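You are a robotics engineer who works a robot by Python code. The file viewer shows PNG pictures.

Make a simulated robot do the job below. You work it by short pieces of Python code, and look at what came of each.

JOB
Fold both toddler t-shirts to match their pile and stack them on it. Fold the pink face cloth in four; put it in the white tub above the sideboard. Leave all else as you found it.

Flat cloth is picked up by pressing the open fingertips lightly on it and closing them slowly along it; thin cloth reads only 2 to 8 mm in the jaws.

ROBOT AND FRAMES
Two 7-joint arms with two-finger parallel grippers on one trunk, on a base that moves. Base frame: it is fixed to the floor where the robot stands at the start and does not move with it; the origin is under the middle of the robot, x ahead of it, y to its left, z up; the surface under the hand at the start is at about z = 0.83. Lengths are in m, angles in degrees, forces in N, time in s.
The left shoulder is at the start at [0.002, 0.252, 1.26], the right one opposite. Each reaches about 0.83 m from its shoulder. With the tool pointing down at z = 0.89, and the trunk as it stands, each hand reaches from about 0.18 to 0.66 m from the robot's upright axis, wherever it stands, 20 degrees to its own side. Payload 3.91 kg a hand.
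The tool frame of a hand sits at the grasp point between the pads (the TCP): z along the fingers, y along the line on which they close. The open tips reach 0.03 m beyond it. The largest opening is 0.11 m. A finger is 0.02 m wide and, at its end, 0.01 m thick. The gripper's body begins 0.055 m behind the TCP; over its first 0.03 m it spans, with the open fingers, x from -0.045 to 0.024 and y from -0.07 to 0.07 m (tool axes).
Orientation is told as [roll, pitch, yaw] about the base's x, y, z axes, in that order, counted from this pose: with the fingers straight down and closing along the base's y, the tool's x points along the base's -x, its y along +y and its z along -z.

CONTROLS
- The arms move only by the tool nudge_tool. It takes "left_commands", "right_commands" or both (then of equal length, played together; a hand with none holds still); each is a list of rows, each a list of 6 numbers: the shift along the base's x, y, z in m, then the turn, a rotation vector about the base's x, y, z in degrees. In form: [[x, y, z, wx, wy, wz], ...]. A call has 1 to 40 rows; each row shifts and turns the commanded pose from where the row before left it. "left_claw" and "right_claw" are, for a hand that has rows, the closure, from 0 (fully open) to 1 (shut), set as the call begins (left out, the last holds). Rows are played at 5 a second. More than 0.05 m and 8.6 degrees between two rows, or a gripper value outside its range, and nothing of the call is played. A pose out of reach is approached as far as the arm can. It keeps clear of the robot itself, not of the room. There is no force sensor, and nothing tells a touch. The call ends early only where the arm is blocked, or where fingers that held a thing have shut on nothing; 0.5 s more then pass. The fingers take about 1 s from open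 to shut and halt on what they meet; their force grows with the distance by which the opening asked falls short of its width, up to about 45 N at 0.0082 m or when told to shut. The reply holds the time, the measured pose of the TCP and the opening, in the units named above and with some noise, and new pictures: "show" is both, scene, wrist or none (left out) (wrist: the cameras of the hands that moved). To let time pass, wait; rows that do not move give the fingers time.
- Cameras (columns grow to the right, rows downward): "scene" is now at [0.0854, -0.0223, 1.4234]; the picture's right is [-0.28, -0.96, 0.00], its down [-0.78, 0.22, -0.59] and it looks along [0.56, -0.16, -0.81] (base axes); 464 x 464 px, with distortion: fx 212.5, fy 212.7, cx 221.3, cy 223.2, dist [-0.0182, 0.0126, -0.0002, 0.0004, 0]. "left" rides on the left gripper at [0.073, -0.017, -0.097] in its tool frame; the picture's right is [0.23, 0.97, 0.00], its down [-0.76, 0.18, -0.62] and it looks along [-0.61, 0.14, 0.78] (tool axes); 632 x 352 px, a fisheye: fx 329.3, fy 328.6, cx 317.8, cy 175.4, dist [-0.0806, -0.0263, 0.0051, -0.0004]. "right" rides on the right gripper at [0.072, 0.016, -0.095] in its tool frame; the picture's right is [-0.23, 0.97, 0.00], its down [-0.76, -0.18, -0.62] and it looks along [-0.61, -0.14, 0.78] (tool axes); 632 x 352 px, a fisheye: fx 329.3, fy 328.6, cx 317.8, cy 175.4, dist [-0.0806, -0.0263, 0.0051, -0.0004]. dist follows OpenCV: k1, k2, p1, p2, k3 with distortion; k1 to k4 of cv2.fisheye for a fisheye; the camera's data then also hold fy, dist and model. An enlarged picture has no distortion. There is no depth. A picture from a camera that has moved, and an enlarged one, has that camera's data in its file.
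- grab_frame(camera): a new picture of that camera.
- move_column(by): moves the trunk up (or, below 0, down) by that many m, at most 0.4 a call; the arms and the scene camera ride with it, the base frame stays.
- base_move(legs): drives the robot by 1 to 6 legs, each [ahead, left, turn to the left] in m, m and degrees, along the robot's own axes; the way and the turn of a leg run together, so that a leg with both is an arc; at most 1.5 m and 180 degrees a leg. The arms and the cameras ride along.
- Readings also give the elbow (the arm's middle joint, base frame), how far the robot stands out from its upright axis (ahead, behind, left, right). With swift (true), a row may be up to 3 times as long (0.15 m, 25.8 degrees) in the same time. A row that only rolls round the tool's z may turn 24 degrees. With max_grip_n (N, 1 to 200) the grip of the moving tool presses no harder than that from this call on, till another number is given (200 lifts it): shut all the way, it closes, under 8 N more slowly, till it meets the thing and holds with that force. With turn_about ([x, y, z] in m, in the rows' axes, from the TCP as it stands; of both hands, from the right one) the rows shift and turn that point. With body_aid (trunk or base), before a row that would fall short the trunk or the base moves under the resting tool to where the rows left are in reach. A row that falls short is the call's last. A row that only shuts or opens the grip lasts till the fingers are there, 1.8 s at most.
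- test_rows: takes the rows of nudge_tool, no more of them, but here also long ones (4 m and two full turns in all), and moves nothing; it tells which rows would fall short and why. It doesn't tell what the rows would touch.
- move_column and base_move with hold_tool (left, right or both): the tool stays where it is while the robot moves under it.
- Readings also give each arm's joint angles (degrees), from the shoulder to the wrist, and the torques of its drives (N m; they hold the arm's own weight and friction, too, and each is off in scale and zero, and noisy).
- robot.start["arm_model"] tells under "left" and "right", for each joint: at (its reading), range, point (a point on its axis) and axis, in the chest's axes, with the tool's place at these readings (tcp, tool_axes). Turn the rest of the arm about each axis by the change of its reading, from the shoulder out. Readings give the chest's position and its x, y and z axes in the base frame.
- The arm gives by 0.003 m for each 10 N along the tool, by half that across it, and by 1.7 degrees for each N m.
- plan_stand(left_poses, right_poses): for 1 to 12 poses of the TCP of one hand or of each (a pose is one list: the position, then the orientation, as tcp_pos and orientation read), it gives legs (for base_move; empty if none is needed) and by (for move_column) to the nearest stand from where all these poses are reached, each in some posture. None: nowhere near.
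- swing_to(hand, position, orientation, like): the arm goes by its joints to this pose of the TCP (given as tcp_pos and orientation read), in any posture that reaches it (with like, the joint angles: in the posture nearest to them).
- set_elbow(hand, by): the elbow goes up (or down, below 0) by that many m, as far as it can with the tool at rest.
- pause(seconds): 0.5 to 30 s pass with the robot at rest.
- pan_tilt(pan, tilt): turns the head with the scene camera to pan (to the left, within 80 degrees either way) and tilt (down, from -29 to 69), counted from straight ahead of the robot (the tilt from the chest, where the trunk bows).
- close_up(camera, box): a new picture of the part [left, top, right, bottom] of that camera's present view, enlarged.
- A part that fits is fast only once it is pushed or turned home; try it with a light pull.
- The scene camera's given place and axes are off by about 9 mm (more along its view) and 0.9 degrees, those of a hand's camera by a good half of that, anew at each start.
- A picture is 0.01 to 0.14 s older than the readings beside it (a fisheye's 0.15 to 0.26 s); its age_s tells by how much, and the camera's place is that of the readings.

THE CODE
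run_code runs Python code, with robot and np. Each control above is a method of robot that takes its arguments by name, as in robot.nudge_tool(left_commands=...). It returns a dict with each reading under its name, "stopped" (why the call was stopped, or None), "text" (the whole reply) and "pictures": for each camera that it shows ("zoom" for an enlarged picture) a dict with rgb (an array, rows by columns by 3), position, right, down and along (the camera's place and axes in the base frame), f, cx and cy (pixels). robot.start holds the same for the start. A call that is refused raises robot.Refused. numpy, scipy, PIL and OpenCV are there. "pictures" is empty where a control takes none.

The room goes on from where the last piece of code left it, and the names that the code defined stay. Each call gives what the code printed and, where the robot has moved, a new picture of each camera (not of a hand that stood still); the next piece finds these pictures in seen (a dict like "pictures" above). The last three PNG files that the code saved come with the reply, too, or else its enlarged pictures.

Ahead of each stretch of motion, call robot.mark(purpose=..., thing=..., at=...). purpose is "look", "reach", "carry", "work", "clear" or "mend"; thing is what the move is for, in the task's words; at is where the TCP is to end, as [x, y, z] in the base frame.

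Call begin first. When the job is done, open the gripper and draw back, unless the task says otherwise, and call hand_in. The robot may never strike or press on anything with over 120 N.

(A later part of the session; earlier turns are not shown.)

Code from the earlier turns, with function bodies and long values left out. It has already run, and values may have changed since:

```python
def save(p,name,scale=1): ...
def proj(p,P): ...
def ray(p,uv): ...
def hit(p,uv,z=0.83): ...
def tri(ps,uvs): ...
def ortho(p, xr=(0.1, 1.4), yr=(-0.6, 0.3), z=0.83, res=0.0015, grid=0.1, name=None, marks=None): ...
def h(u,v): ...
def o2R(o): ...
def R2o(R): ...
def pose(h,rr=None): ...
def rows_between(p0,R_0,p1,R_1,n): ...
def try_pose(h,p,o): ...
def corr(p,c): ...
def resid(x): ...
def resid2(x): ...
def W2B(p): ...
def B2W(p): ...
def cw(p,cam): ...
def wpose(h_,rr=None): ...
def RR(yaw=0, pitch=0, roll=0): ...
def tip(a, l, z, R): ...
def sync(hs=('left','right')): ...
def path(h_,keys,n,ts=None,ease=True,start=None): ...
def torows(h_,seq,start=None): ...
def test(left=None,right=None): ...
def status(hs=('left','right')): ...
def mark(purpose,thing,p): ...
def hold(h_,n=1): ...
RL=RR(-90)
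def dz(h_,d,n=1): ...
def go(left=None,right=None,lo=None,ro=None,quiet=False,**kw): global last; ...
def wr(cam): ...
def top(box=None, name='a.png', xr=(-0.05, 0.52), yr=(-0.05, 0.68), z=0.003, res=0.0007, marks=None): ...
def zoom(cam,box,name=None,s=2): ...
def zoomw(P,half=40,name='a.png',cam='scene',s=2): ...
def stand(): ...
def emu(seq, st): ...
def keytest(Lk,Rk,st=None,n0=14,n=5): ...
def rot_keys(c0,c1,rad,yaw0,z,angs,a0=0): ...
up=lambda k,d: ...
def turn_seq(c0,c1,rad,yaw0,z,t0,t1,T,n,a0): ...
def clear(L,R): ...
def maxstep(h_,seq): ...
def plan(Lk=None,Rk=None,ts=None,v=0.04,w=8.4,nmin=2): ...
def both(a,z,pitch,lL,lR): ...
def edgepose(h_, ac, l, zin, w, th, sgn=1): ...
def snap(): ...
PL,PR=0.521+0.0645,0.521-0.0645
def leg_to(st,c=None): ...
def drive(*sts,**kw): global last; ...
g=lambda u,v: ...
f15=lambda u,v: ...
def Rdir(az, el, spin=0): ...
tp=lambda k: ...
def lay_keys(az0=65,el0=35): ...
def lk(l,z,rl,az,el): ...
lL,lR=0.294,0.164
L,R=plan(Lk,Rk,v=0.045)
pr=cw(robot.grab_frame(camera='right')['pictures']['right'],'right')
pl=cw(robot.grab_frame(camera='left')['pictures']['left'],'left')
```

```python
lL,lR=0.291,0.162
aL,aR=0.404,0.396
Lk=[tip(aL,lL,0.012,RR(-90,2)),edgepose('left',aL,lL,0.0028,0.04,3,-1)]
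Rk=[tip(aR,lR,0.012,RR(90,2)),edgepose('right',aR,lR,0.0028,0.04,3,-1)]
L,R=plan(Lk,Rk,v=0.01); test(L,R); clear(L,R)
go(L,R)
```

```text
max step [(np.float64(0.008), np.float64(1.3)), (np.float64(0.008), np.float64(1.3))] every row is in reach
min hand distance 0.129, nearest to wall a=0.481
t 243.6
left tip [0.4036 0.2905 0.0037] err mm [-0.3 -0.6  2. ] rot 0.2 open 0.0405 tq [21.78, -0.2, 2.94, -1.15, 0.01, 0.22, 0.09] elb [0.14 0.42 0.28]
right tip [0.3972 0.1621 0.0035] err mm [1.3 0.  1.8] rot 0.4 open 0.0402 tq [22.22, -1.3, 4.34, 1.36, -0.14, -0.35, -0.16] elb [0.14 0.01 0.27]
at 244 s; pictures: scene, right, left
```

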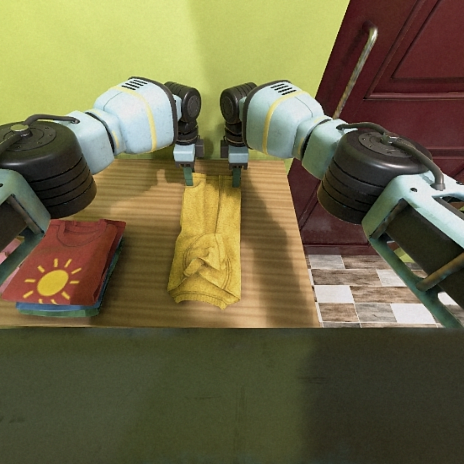

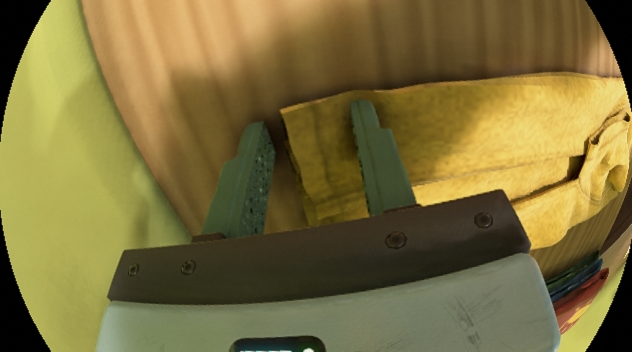

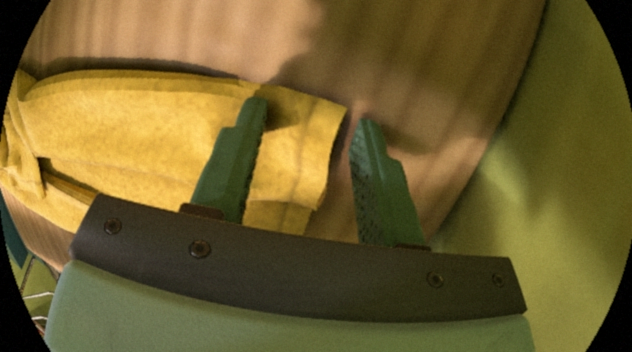

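```python
go([tip(aL,lL,0.0008,RR(-90,3))],[tip(aR,lR,0.0006,RR(90,3))],quiet=True)
go(hold('left',2),hold('right',2),lo=0.027,ro=0.027,quiet=True)
go(hold('left',2),hold('right',2),lo=0.015,ro=0.015,quiet=True)
go(hold('left',2),hold('right',2),lo=0.0,ro=0.0)
zoom('left',[200,40,420,260],'a.png',1.2)
zoom('right',[220,40,440,260],'b.png',1.2)
top(name='c.png',xr=(0.0,0.5),yr=(-0.05,0.5),res=0.0006)
```

```text
t 256.5
left tip [0.4037 0.2901 0.0044] err mm [-0.3 -0.9  3.6] rot 0.2 open 0.0045 tq [21.19, 0.67, 2.39, -2.35, -0.36, 0.18, 0.01] elb [0.14 0.42 0.27]
right tip [0.3971 0.1619 0.0027] err mm [ 1.3 -0.2  2.1] rot 0.4 open 0.0036 tq [22.04, -1.31, 4.0, 1.33, -0.09, -0.52, -0.24] elb [0.14 0.01 0.27]
at 257 s; pictures: scene, right, left, a.png, b.png, c.png
```

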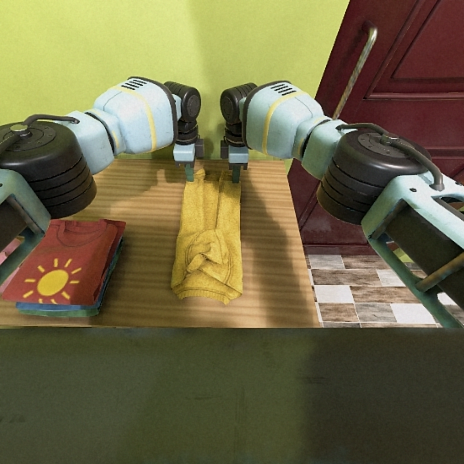

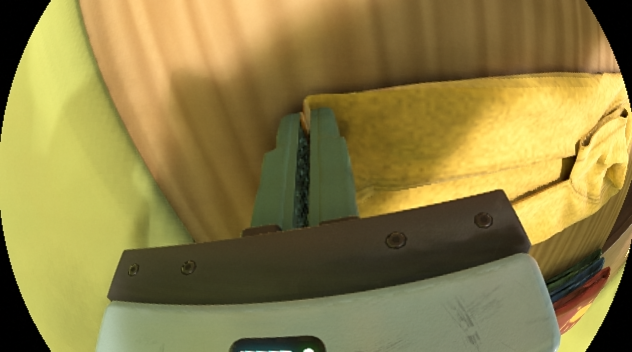

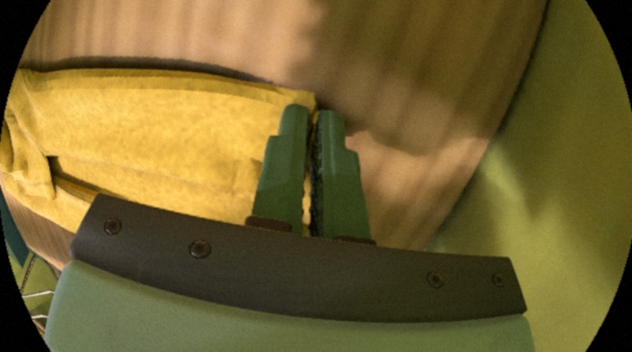

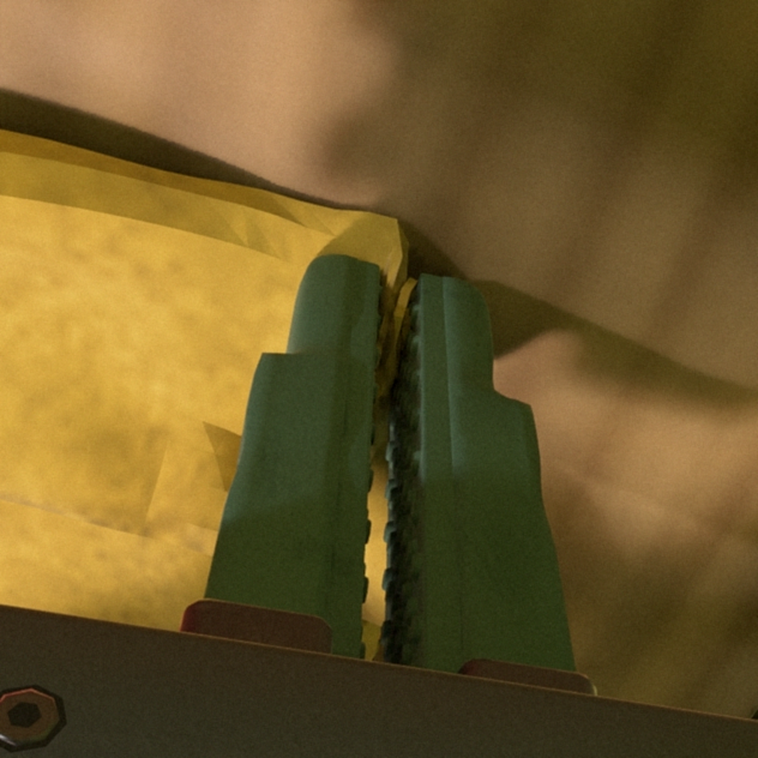

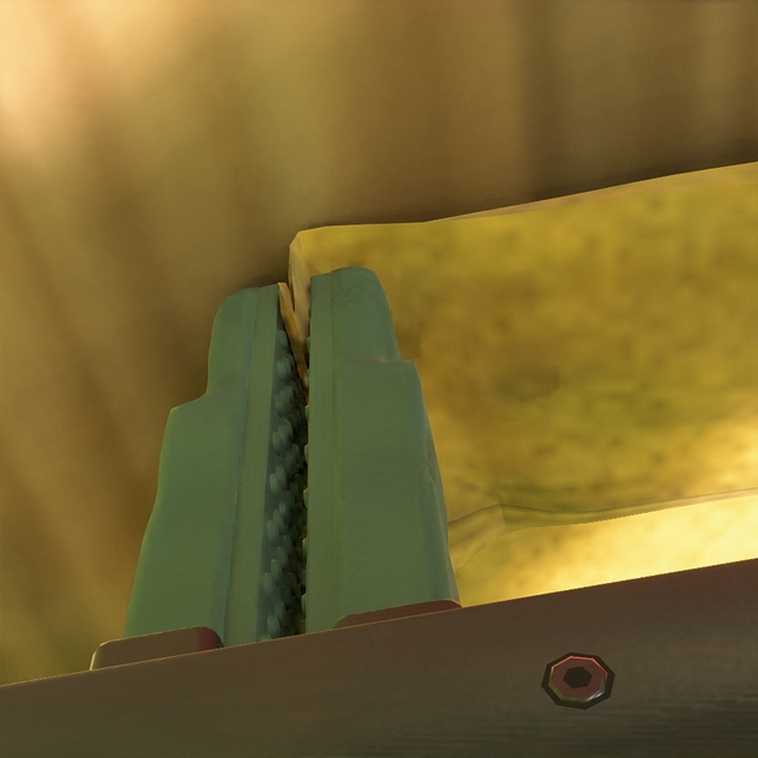

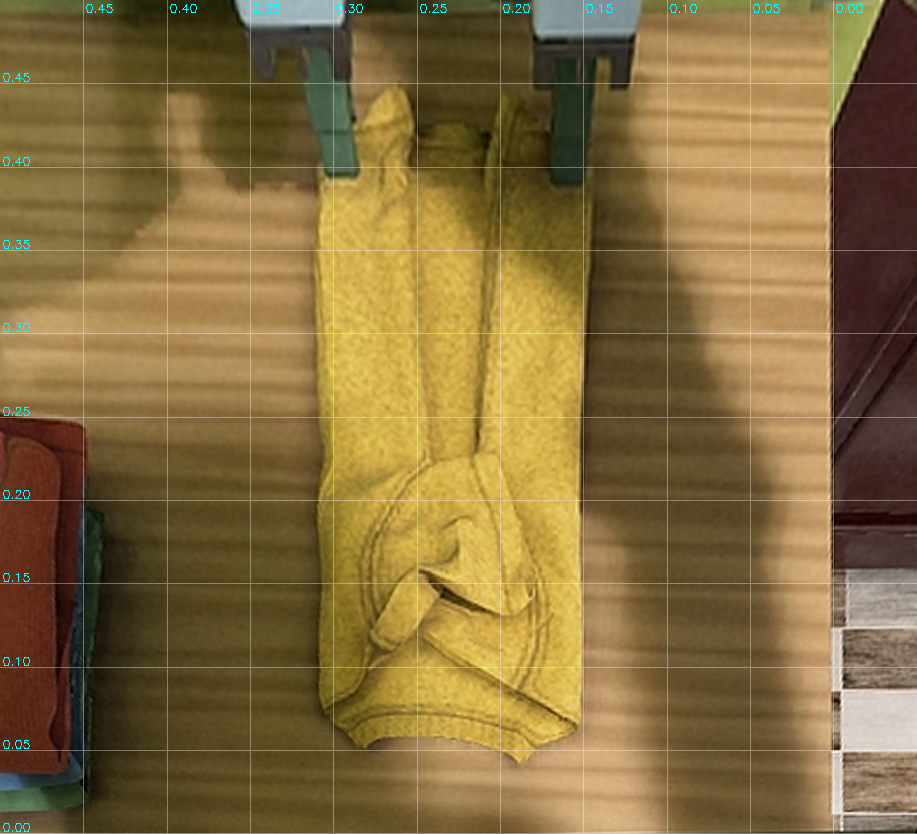

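```python
ks=[(0.390,0.035,1),(0.352,0.092,-4),(0.285,0.132,-10),(0.205,0.128,-17),(0.138,0.085,-24),(0.103,0.04,-28)]
Lk=[];Rk=[]
for i,(a,z,p) in enumerate(ks):
    f=min(1,i/3)
    Lk.append(tip(a+0.004*(1-f),0.291+0.004*f,z,RR(-90,p))); Rk.append(tip(a-0.003*(1-f),0.162+0.003*f,z,RR(90,p)))
L,R=plan(Lk,Rk,v=0.03); print(len(L)); test(L,R); clear(L,R)
mark('work','yellow t-shirt',tip(0.093,0.295,0.022,RR(-90,-28)))
go(L,R)
top(xr=(0.0,0.5),yr=(-0.05,0.5),res=0.0006)
```

```text
18
max step [(np.float64(0.029), np.float64(2.4)), (np.float64(0.029), np.float64(2.4))] every row is in reach
min hand distance 0.129, nearest to wall a=0.476
t 260.6
left tip [0.1028 0.2946 0.0416] err mm [-0.1 -0.4  1.6] rot 0.2 open 0.0042 tq [14.26, 0.16, 5.78, -0.04, -0.36, -0.18, -0.02] elb [0.13 0.56 0.32]
right tip [0.1042 0.165  0.0417] err mm [1.3 0.1 1.7] rot 0.2 open 0.0033 tq [14.75, -0.83, 7.59, 2.44, -0.3, -0.6, -0.27] elb [ 0.15 -0.1   0.28]
at 261 s; pictures: scene, right, left, a.png
```

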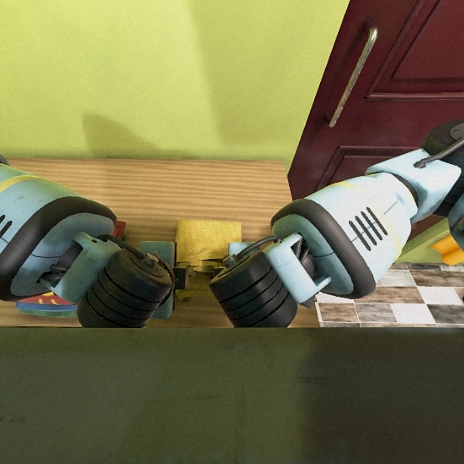

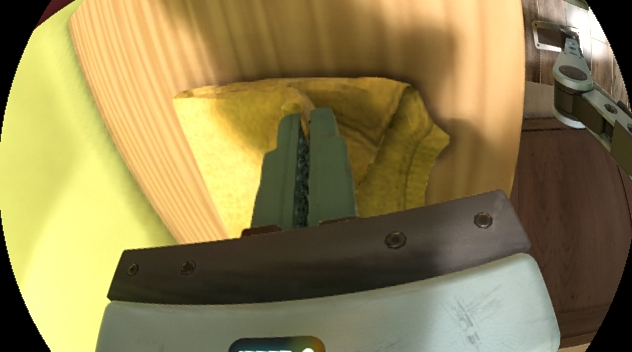

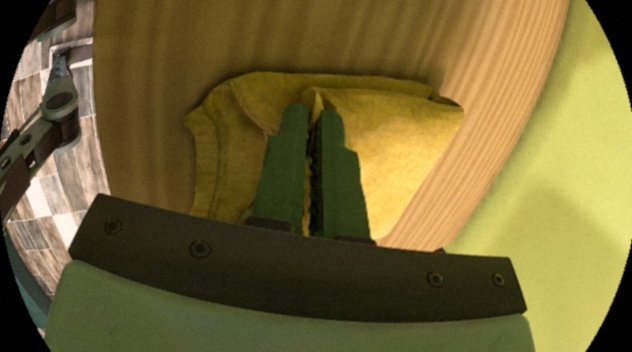

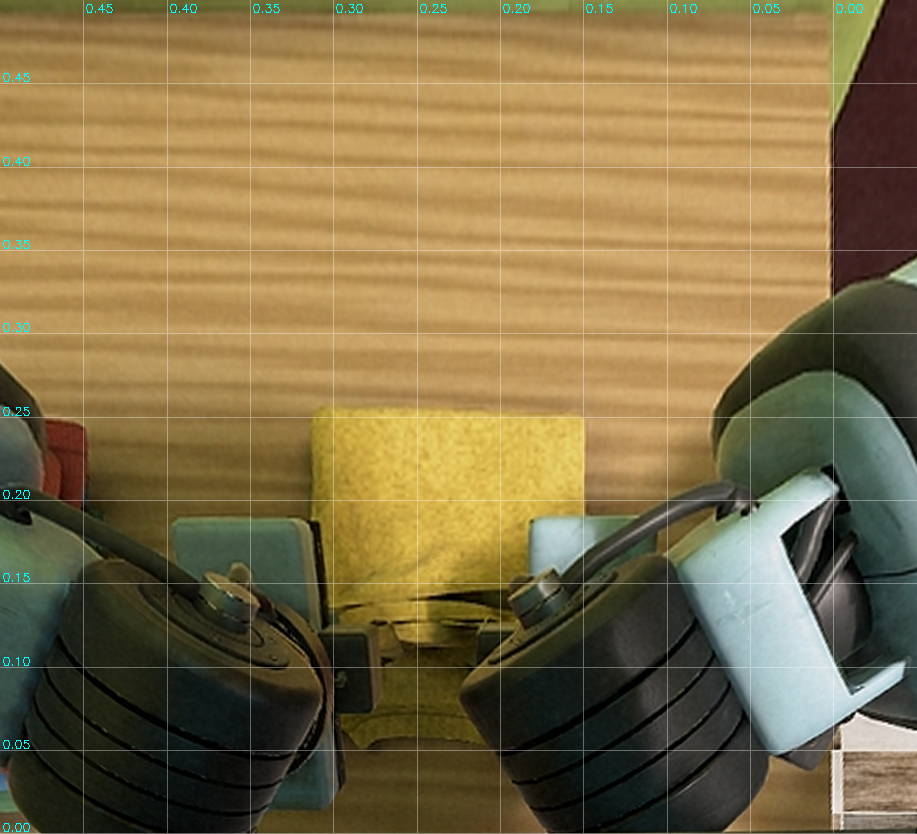

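```python
zoom('left',[180,20,480,320],'a.png',1.2)
zoom('right',[170,20,470,320],'b.png',1.2)
zoomw((0.13,0.23,0.01),half=40,name='c.png',s=1.6)
```

```text
at 262 s; pictures: a.png, b.png, c.png
```

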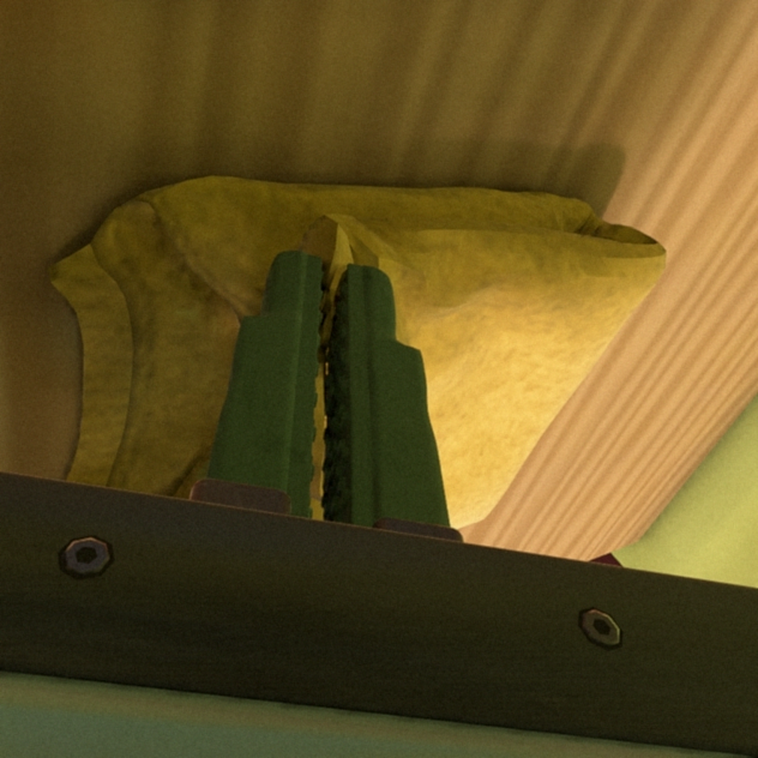

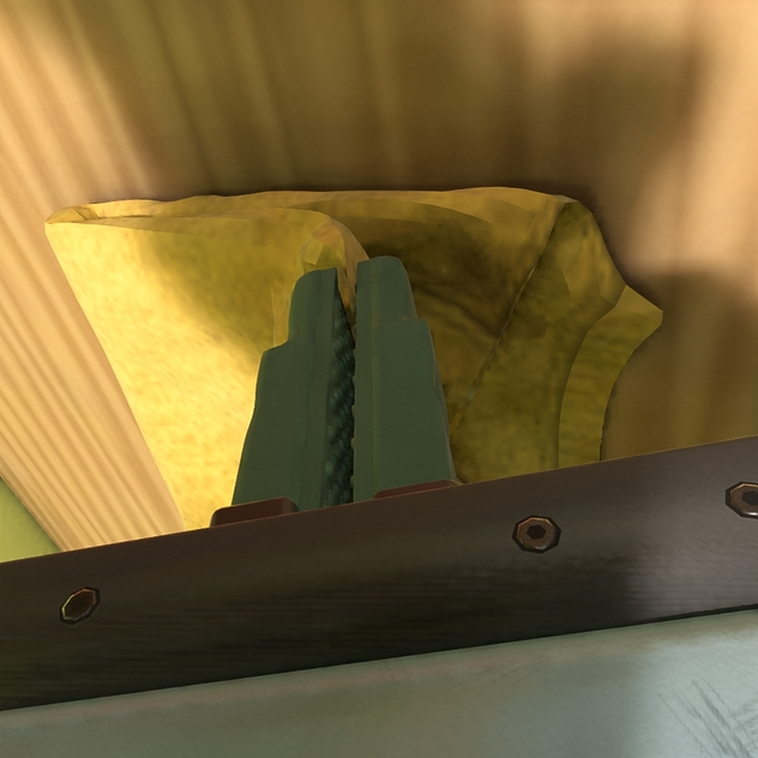

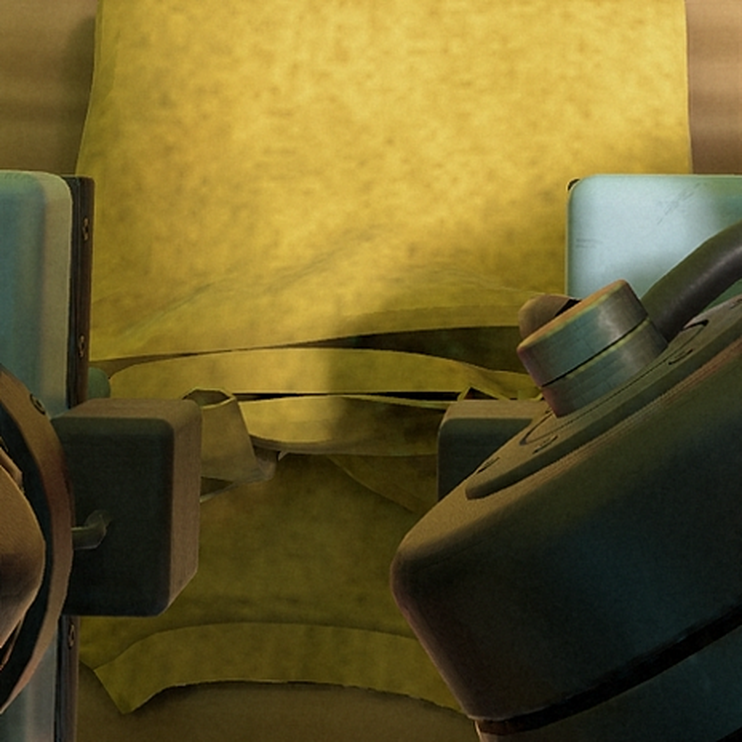

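```python
Lk=[tip(0.089,0.295,0.019,RR(-90,-28))]; Rk=[tip(0.086,0.165,0.019,RR(90,-28))]
L,R=plan(Lk,Rk,v=0.014); go(L,R,quiet=True)
mark('clear','yellow t-shirt',tip(0.045,0.295,0.05,RR(-90,-10)))
go(hold('left',2),hold('right',2),lo=0.018,ro=0.018,quiet=True)
Lk=[tip(0.074,0.295,0.017,RR(-90,-22)),tip(0.052,0.295,0.019,RR(-90,-14)),tip(0.04,0.297,0.045,RR(-90,-8))]
Rk=[tip(0.071,0.165,0.017,RR(90,-22)),tip(0.049,0.165,0.019,RR(90,-14)),tip(0.038,0.163,0.045,RR(90,-8))]
L,R=plan(Lk,Rk,v=0.016); test(L,R); go(L,R)
zoom('left',[180,20,480,320],'a.png',1.2)
zoom('right',[170,20,470,320],'b.png',1.2)
zoomw((0.13,0.23,0.01),half=48,name='c.png',s=1.8)
```

```text
max step [(np.float64(0.015), np.float64(5.4)), (np.float64(0.015), np.float64(5.4))] every row is in reach
t 269.6
left tip [0.0397 0.2971 0.0463] err mm [-0.4 -0.   1.3] rot 0.3 open 0.0183 tq [12.87, 0.38, 5.86, -0.72, -0.12, 0.16, -0.11] elb [0.12 0.58 0.32]
right tip [0.0396 0.1636 0.0468] err mm [1.6 0.6 1.8] rot 0.1 open 0.0183 tq [14.31, -1.43, 7.09, 2.91, -0.13, -0.57, -0.16] elb [ 0.14 -0.11  0.27]
at 270 s; pictures: scene, right, left, a.png, b.png, c.png
```

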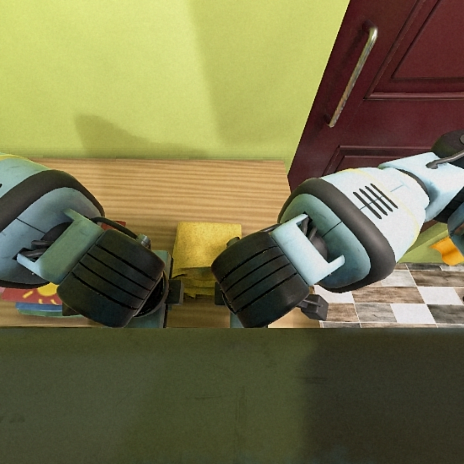

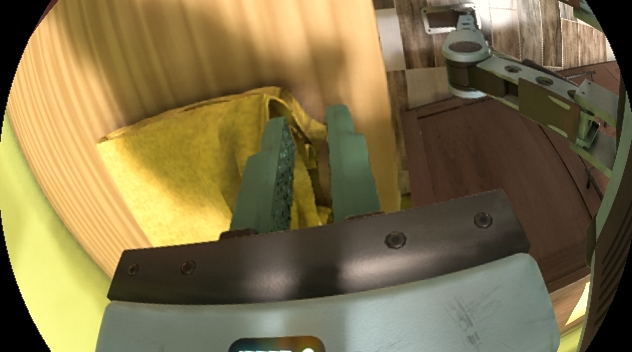

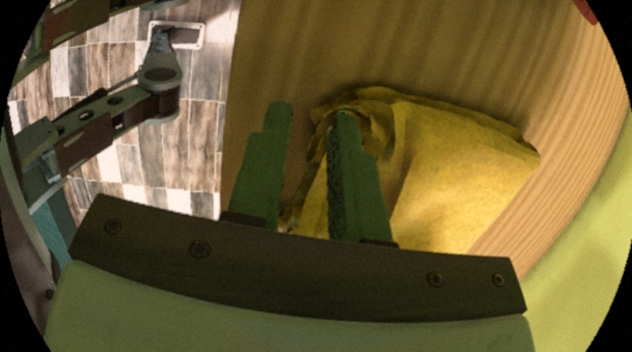

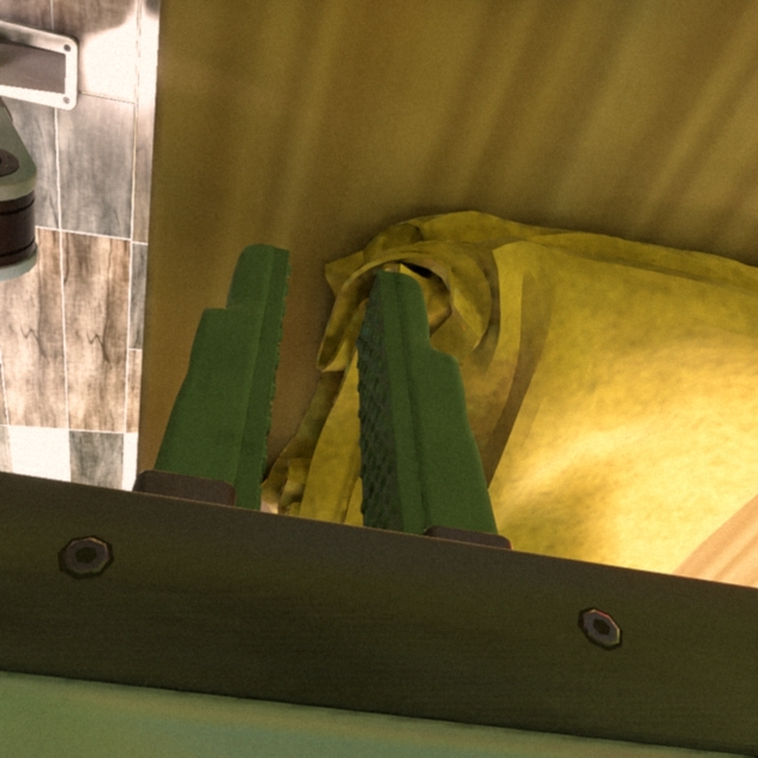

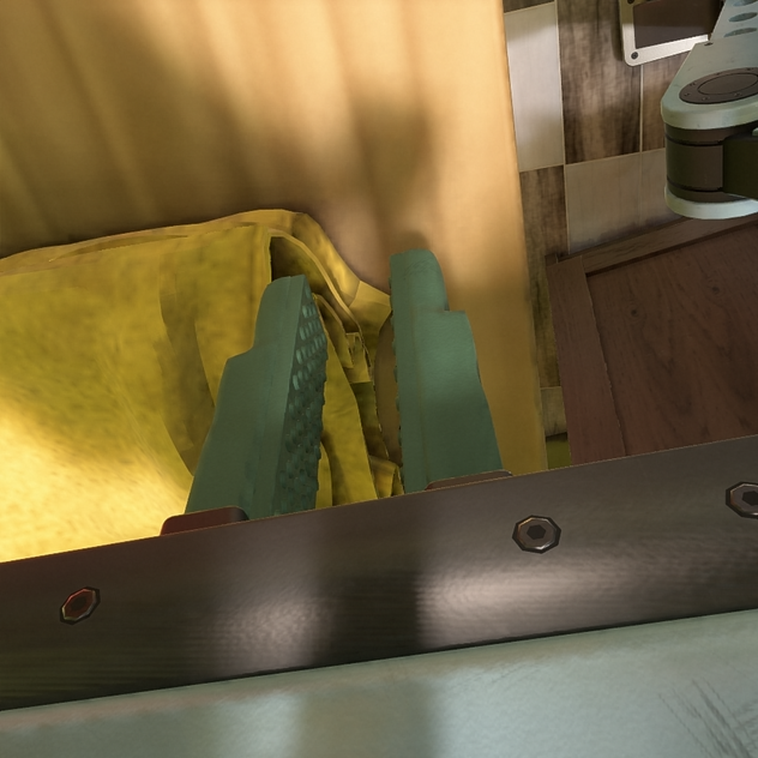

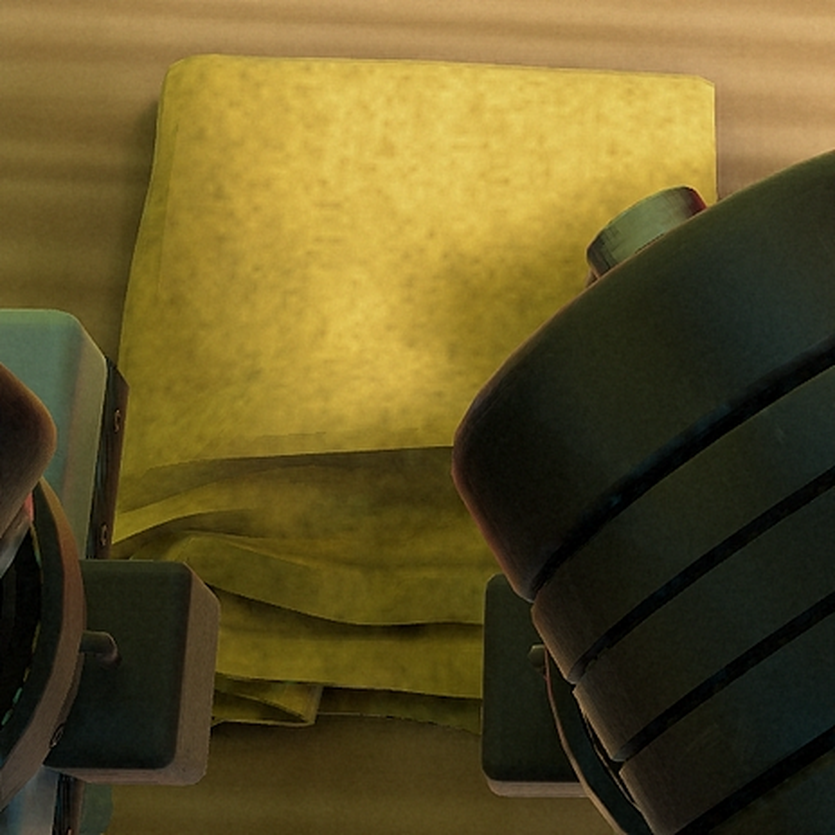

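```python
top(xr=(0.0,0.3),yr=(0.08,0.38),res=0.00035,z=0.012)
zoom('left',[250,60,450,260],'b.png',1.5)
zoom('right',[190,60,390,260],'c.png',1.5)
```

```text
at 270 s; pictures: a.png, b.png, c.png
```

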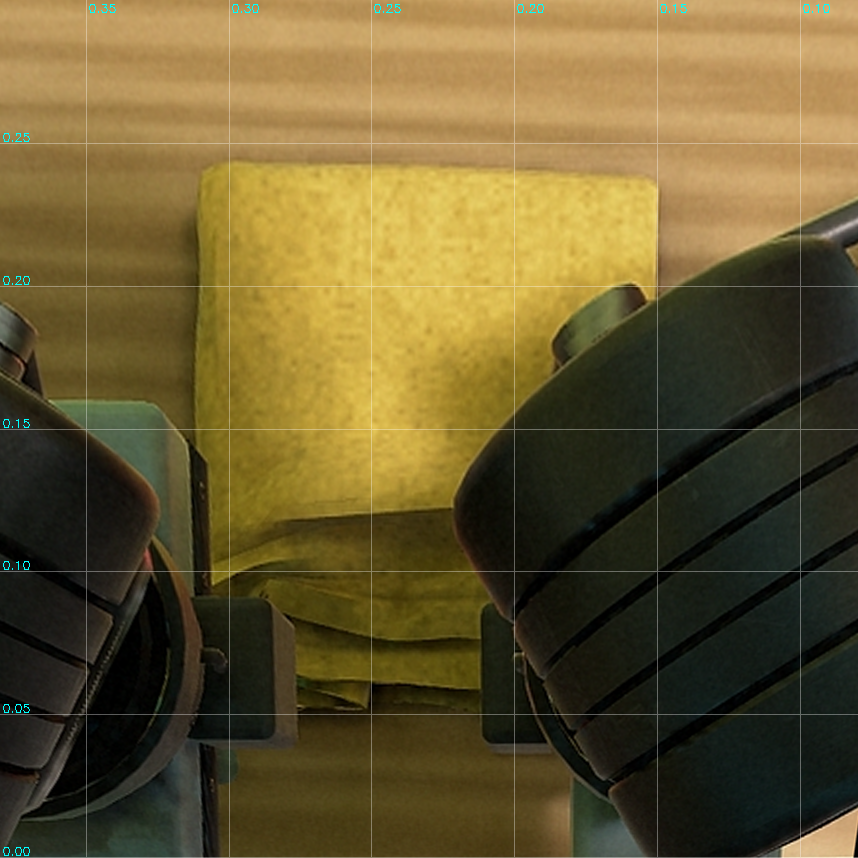

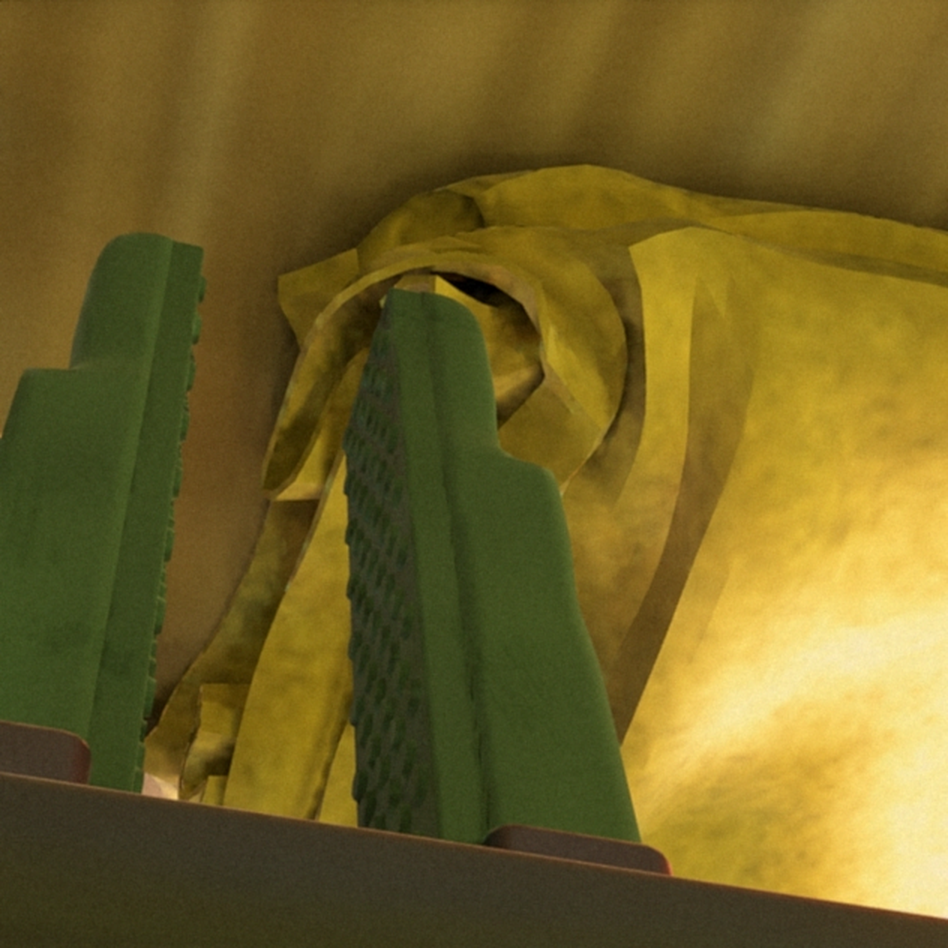

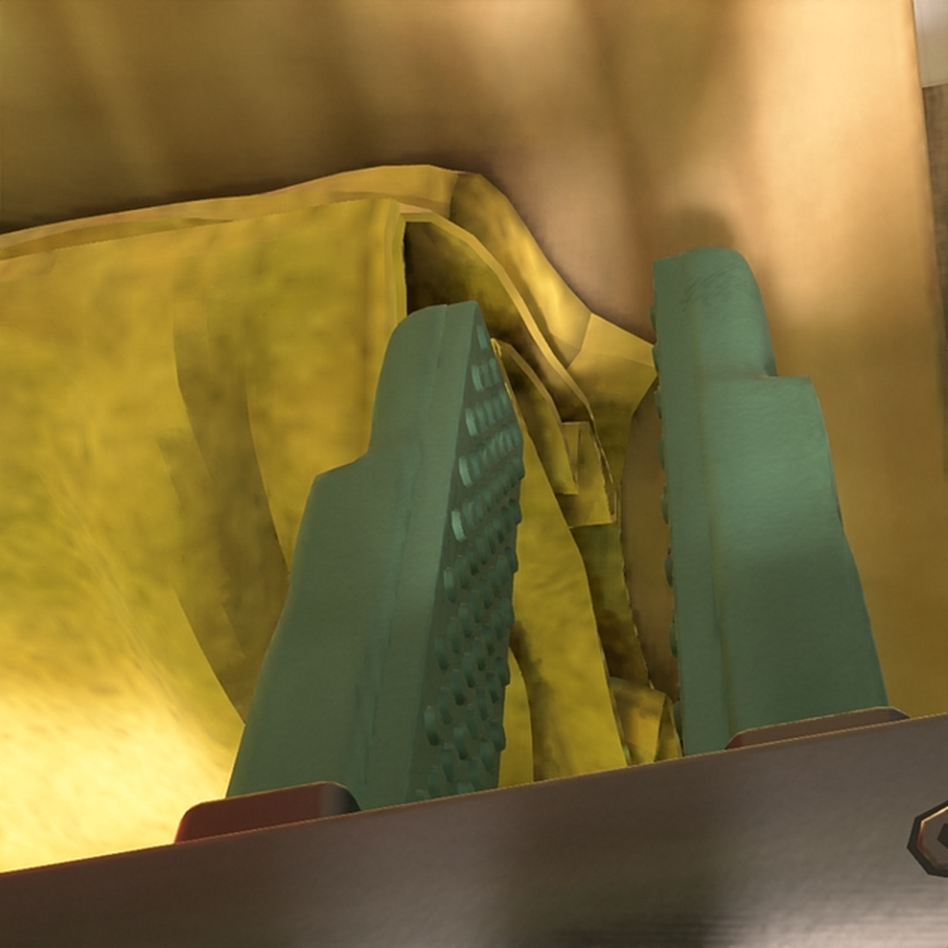

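```python
pr=cw(robot.grab_frame(camera='right')['pictures']['right'],'right'); pl=cw(robot.grab_frame(camera='left')['pictures']['left'],'left')
def zuv(box,u,v,S=948): return (box[0]+u/S*(box[2]-box[0]), box[1]+v/S*(box[3]-box[1]))
for n,(u,v),z in [('collar pt',(279,275),0.003),('shoulder',(360,245),0.004),('side',(590,166),0.006),('hem top',(540,370),0.022),('hem low',(265,490),0.012)]:
    print('L',n,hit(pl,zuv([250,60,450,260],u,v),z))
for n,(u,v),z in [('collar pt',(660,348),0.003),('neck',(590,315),0.003),('shoulder',(480,175),0.004),('side',(400,166),0.006),('hem corner',(400,205),0.015),('hem low',(612,520),0.01)]:
    print('R',n,hit(pr,zuv([190,60,390,260],u,v),z))
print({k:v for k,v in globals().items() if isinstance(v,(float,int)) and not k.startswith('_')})
```

```text
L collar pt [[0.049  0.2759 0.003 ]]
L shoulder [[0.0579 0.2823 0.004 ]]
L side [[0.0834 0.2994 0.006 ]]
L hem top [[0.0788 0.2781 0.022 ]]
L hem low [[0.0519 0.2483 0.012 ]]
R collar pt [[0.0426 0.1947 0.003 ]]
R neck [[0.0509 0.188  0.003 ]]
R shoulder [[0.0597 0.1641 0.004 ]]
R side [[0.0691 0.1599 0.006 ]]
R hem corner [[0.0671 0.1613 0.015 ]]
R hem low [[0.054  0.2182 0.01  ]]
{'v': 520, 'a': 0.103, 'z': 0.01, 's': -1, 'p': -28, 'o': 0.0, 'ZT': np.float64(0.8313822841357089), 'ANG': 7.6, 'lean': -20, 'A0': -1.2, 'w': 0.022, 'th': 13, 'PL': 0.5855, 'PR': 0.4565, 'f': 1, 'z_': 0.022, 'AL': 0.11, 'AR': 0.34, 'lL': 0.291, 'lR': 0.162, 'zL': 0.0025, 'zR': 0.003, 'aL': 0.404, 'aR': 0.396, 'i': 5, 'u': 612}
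at 270 s; pictures: none, as the robot has not moved
```

```python
lL,lR=0.293,0.164; aL,aR=0.076,0.073
Lk=[tip(0.066,lL+0.001,0.042,RR(-90,-6)),tip(aL,lL,0.024,RR(-90,-5.5)),edgepose('left',aL,lL,0.0064,0.064,5.5)]
Rk=[tip(0.064,lR,0.042,RR(90,-6)),tip(aR,lR,0.024,RR(90,-5.5)),edgepose('right',aR,lR,0.0064,0.064,5.5)]
L,R=plan(Lk,Rk,v=0.014); print(len(L)); test(L,R); clear(L,R)
mark('reach','yellow t-shirt',Lk[-1])
go(L,R,lo=0.064,ro=0.064)
```

```text
7
max step [(np.float64(0.013), np.float64(0.8)), (np.float64(0.013), np.float64(0.8))] every row is in reach
min hand distance 0.129, nearest to wall a=0.138
t 271.4
left tip [0.0766 0.2925 0.0057] err mm [ 0.4 -0.6  2.3] rot 0.5 open 0.0642 tq [13.51, 0.35, 4.99, 0.15, -0.02, 0.12, 0.0] elb [0.12 0.59 0.3 ]
right tip [0.0748 0.1638 0.0056] err mm [ 1.8 -0.1  2.3] rot 0.1 open 0.0639 tq [13.91, -0.83, 7.0, 2.83, -0.02, -0.41, -0.16] elb [ 0.14 -0.13  0.25]
at 272 s; pictures: scene, right, left
```

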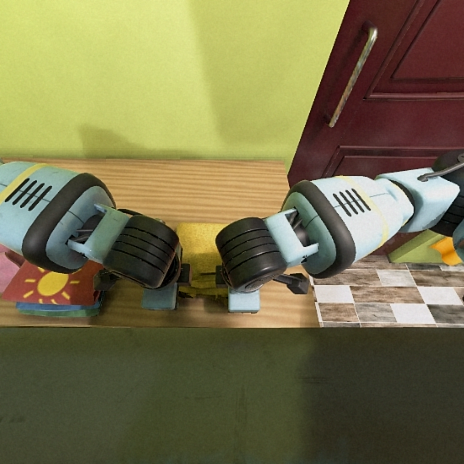

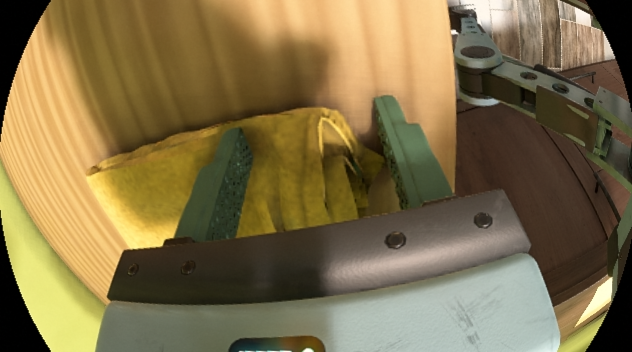

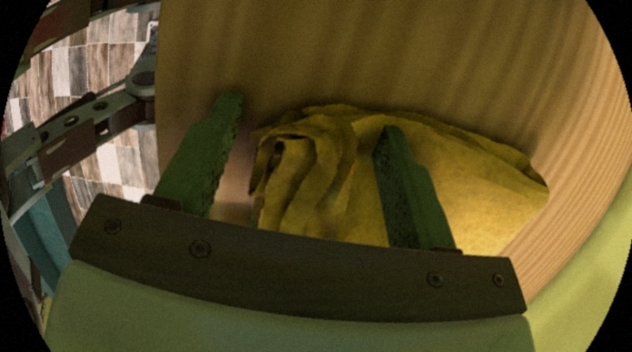

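```python
zoom('left',[190,40,450,300],'a.png',1.5)
zoom('right',[190,40,450,300],'b.png',1.5)
```

```text
at 272 s; pictures: a.png, b.png
```

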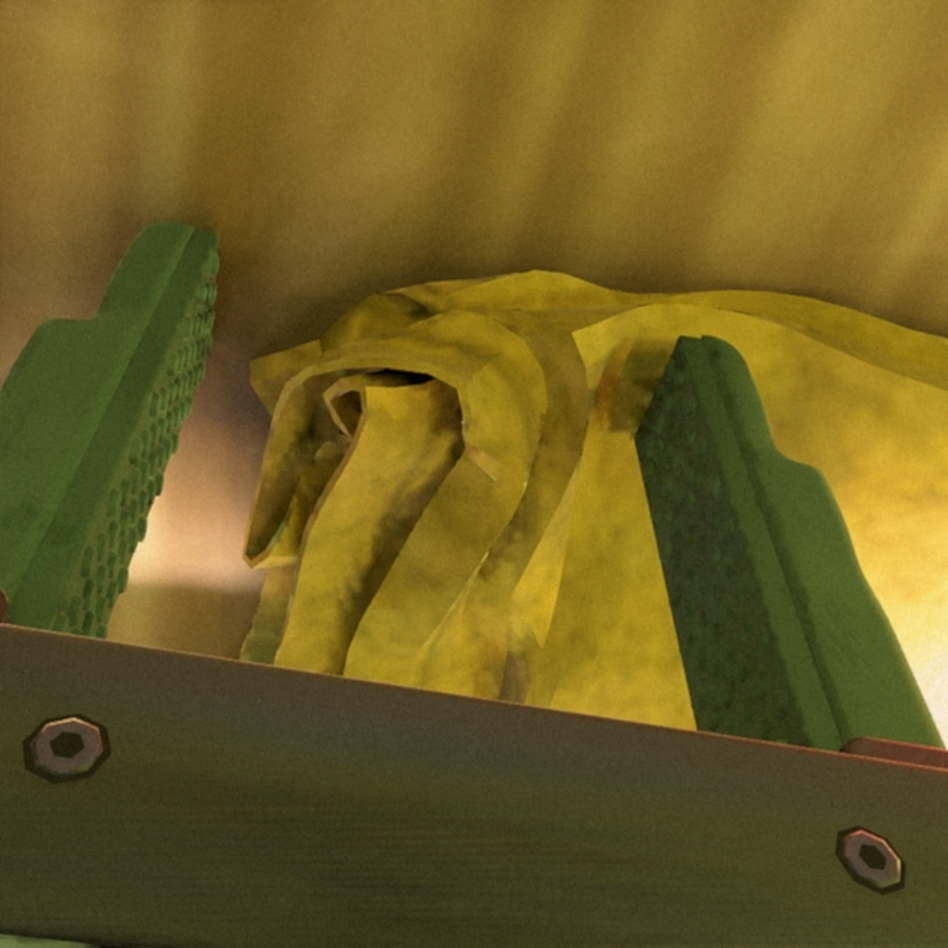

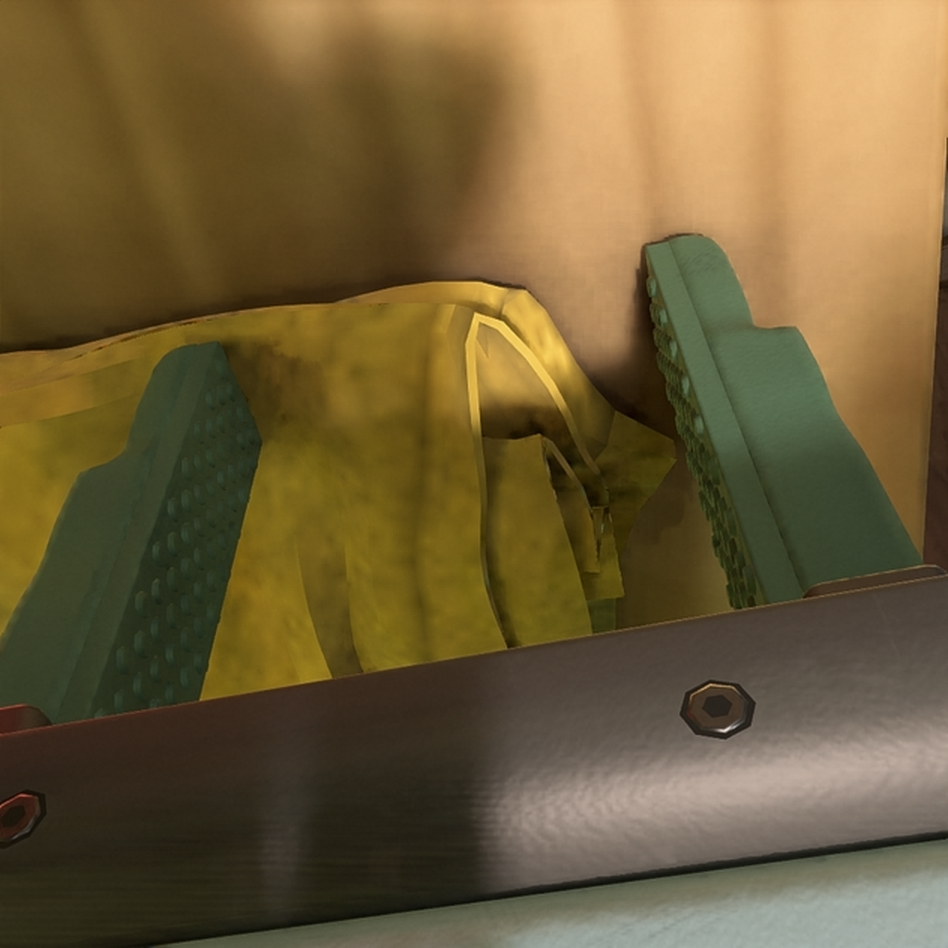

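```python
for w,th in [(0.048,7.4),(0.034,9.8),(0.022,13)]:
    L,R=plan([edgepose('left',aL,lL,0.0062,w,th)],[edgepose('right',aR,lR,0.0062,w,th)],nmin=2)
    go(L,R,lo=w,ro=w,quiet=True)
go(hold('left',2),hold('right',2),lo=0.0,ro=0.0)
zoom('left',[190,40,450,300],'a.png',1.5)
zoom('right',[190,40,450,300],'b.png',1.5)
```

```text
t 279.9
left tip [0.0765 0.2918 0.0077] err mm [ 0.4 -1.3  3.9] rot 0.2 open 0.0078 tq [12.51, 0.09, 3.62, -0.13, 0.27, 0.16, -0.02] elb [0.12 0.58 0.3 ]
right tip [0.0742 0.1645 0.0066] err mm [1.3 0.4 2.9] rot 0.5 open 0.0075 tq [13.09, -1.37, 5.53, 2.71, 0.15, -0.45, -0.21] elb [ 0.14 -0.12  0.25]
at 281 s; pictures: scene, right, left, a.png, b.png
```

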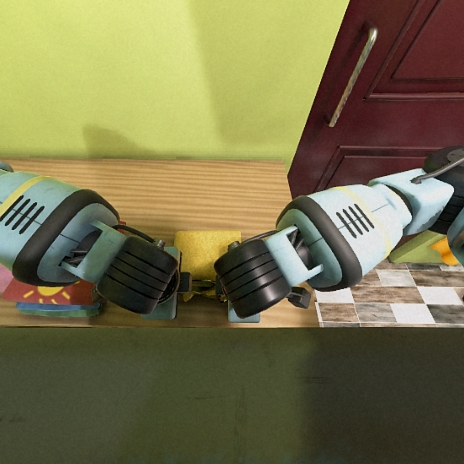

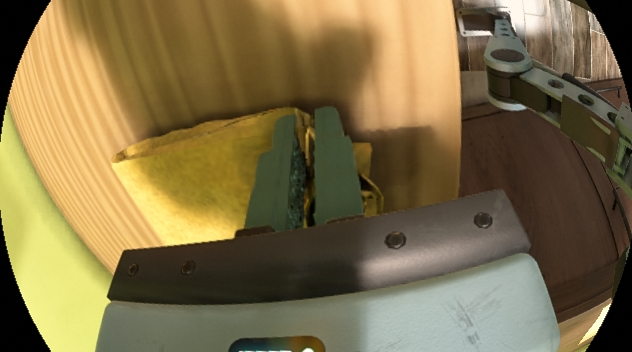

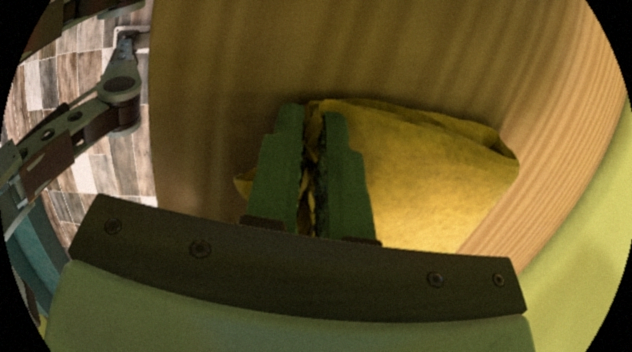

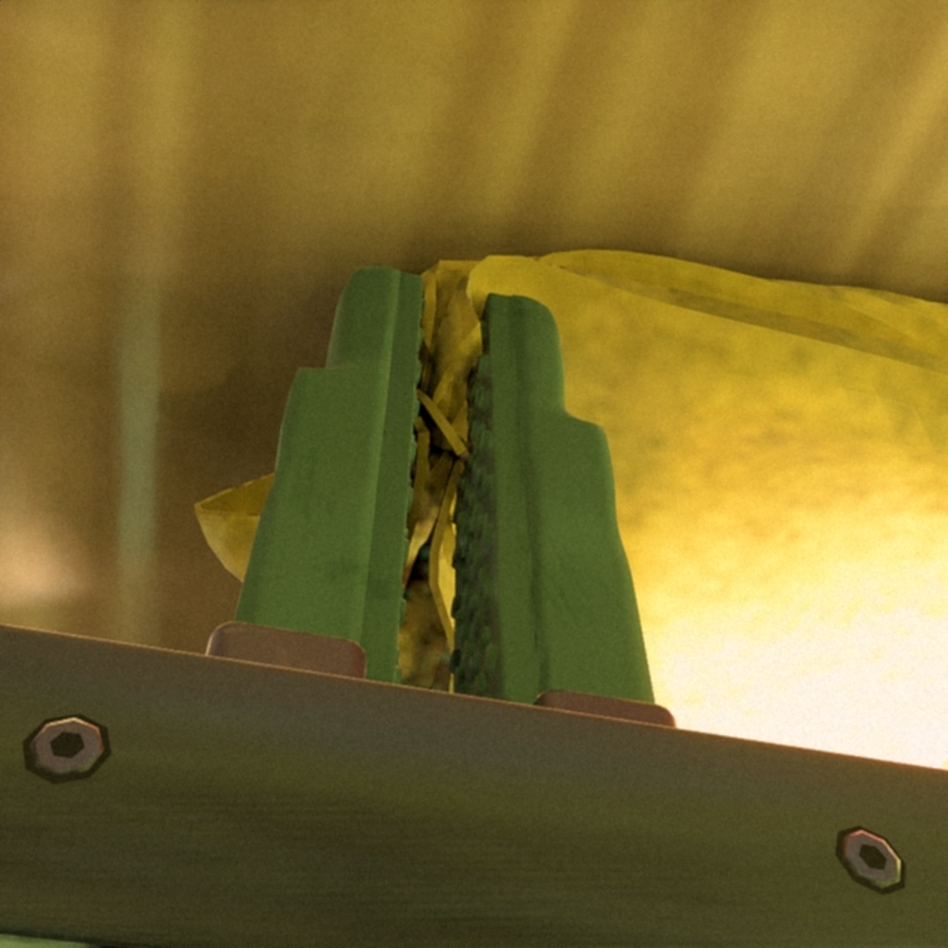

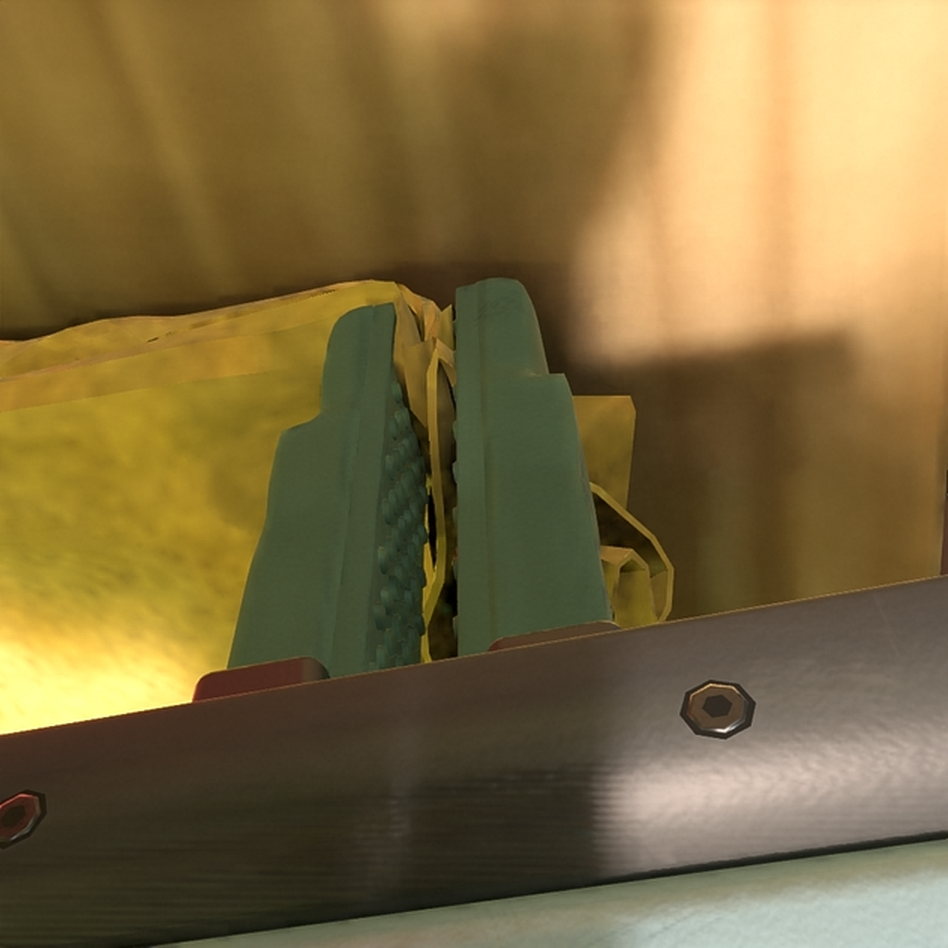

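```python
ks=[(0.082,0.04,-11),(0.105,0.11,-6),(0.108,0.18,-2),(0.085,0.228,0)]
Lk=[tip(a+0.001,0.2935,z,RR(-90,p)) for a,z,p in ks]; Rk=[tip(a-0.002,0.1645,z,RR(90,p)) for a,z,p in ks]
L,R=plan(Lk,Rk,v=0.028); print(len(L)); test(L,R); clear(L,R)
mark('carry','yellow t-shirt',tip(0.166,PL,0.08,RR(-90,34)))
go(L,R)
zoomw((0.1,0.23,0.14),half=70,name='a.png',s=2)
```

```text
11
max step [(np.float64(0.026), np.float64(1.7)), (np.float64(0.026), np.float64(1.7))] every row is in reach
min hand distance 0.129, nearest to wall a=0.176
t 286.4
left tip [0.0857 0.2928 0.23  ] err mm [-0.4 -0.7  2. ] rot 0.1 open 0.0069 tq [14.02, 0.79, 6.47, -4.14, 0.12, 0.03, -0.07] elb [0.09 0.6  0.43]
right tip [0.0848 0.1645 0.2292] err mm [ 2.  -0.   1.2] rot 0.4 open 0.0072 tq [15.0, 0.28, 8.1, -1.97, 0.02, -0.5, -0.21] elb [ 0.14 -0.13  0.39]
at 287 s; pictures: scene, right, left, a.png
```

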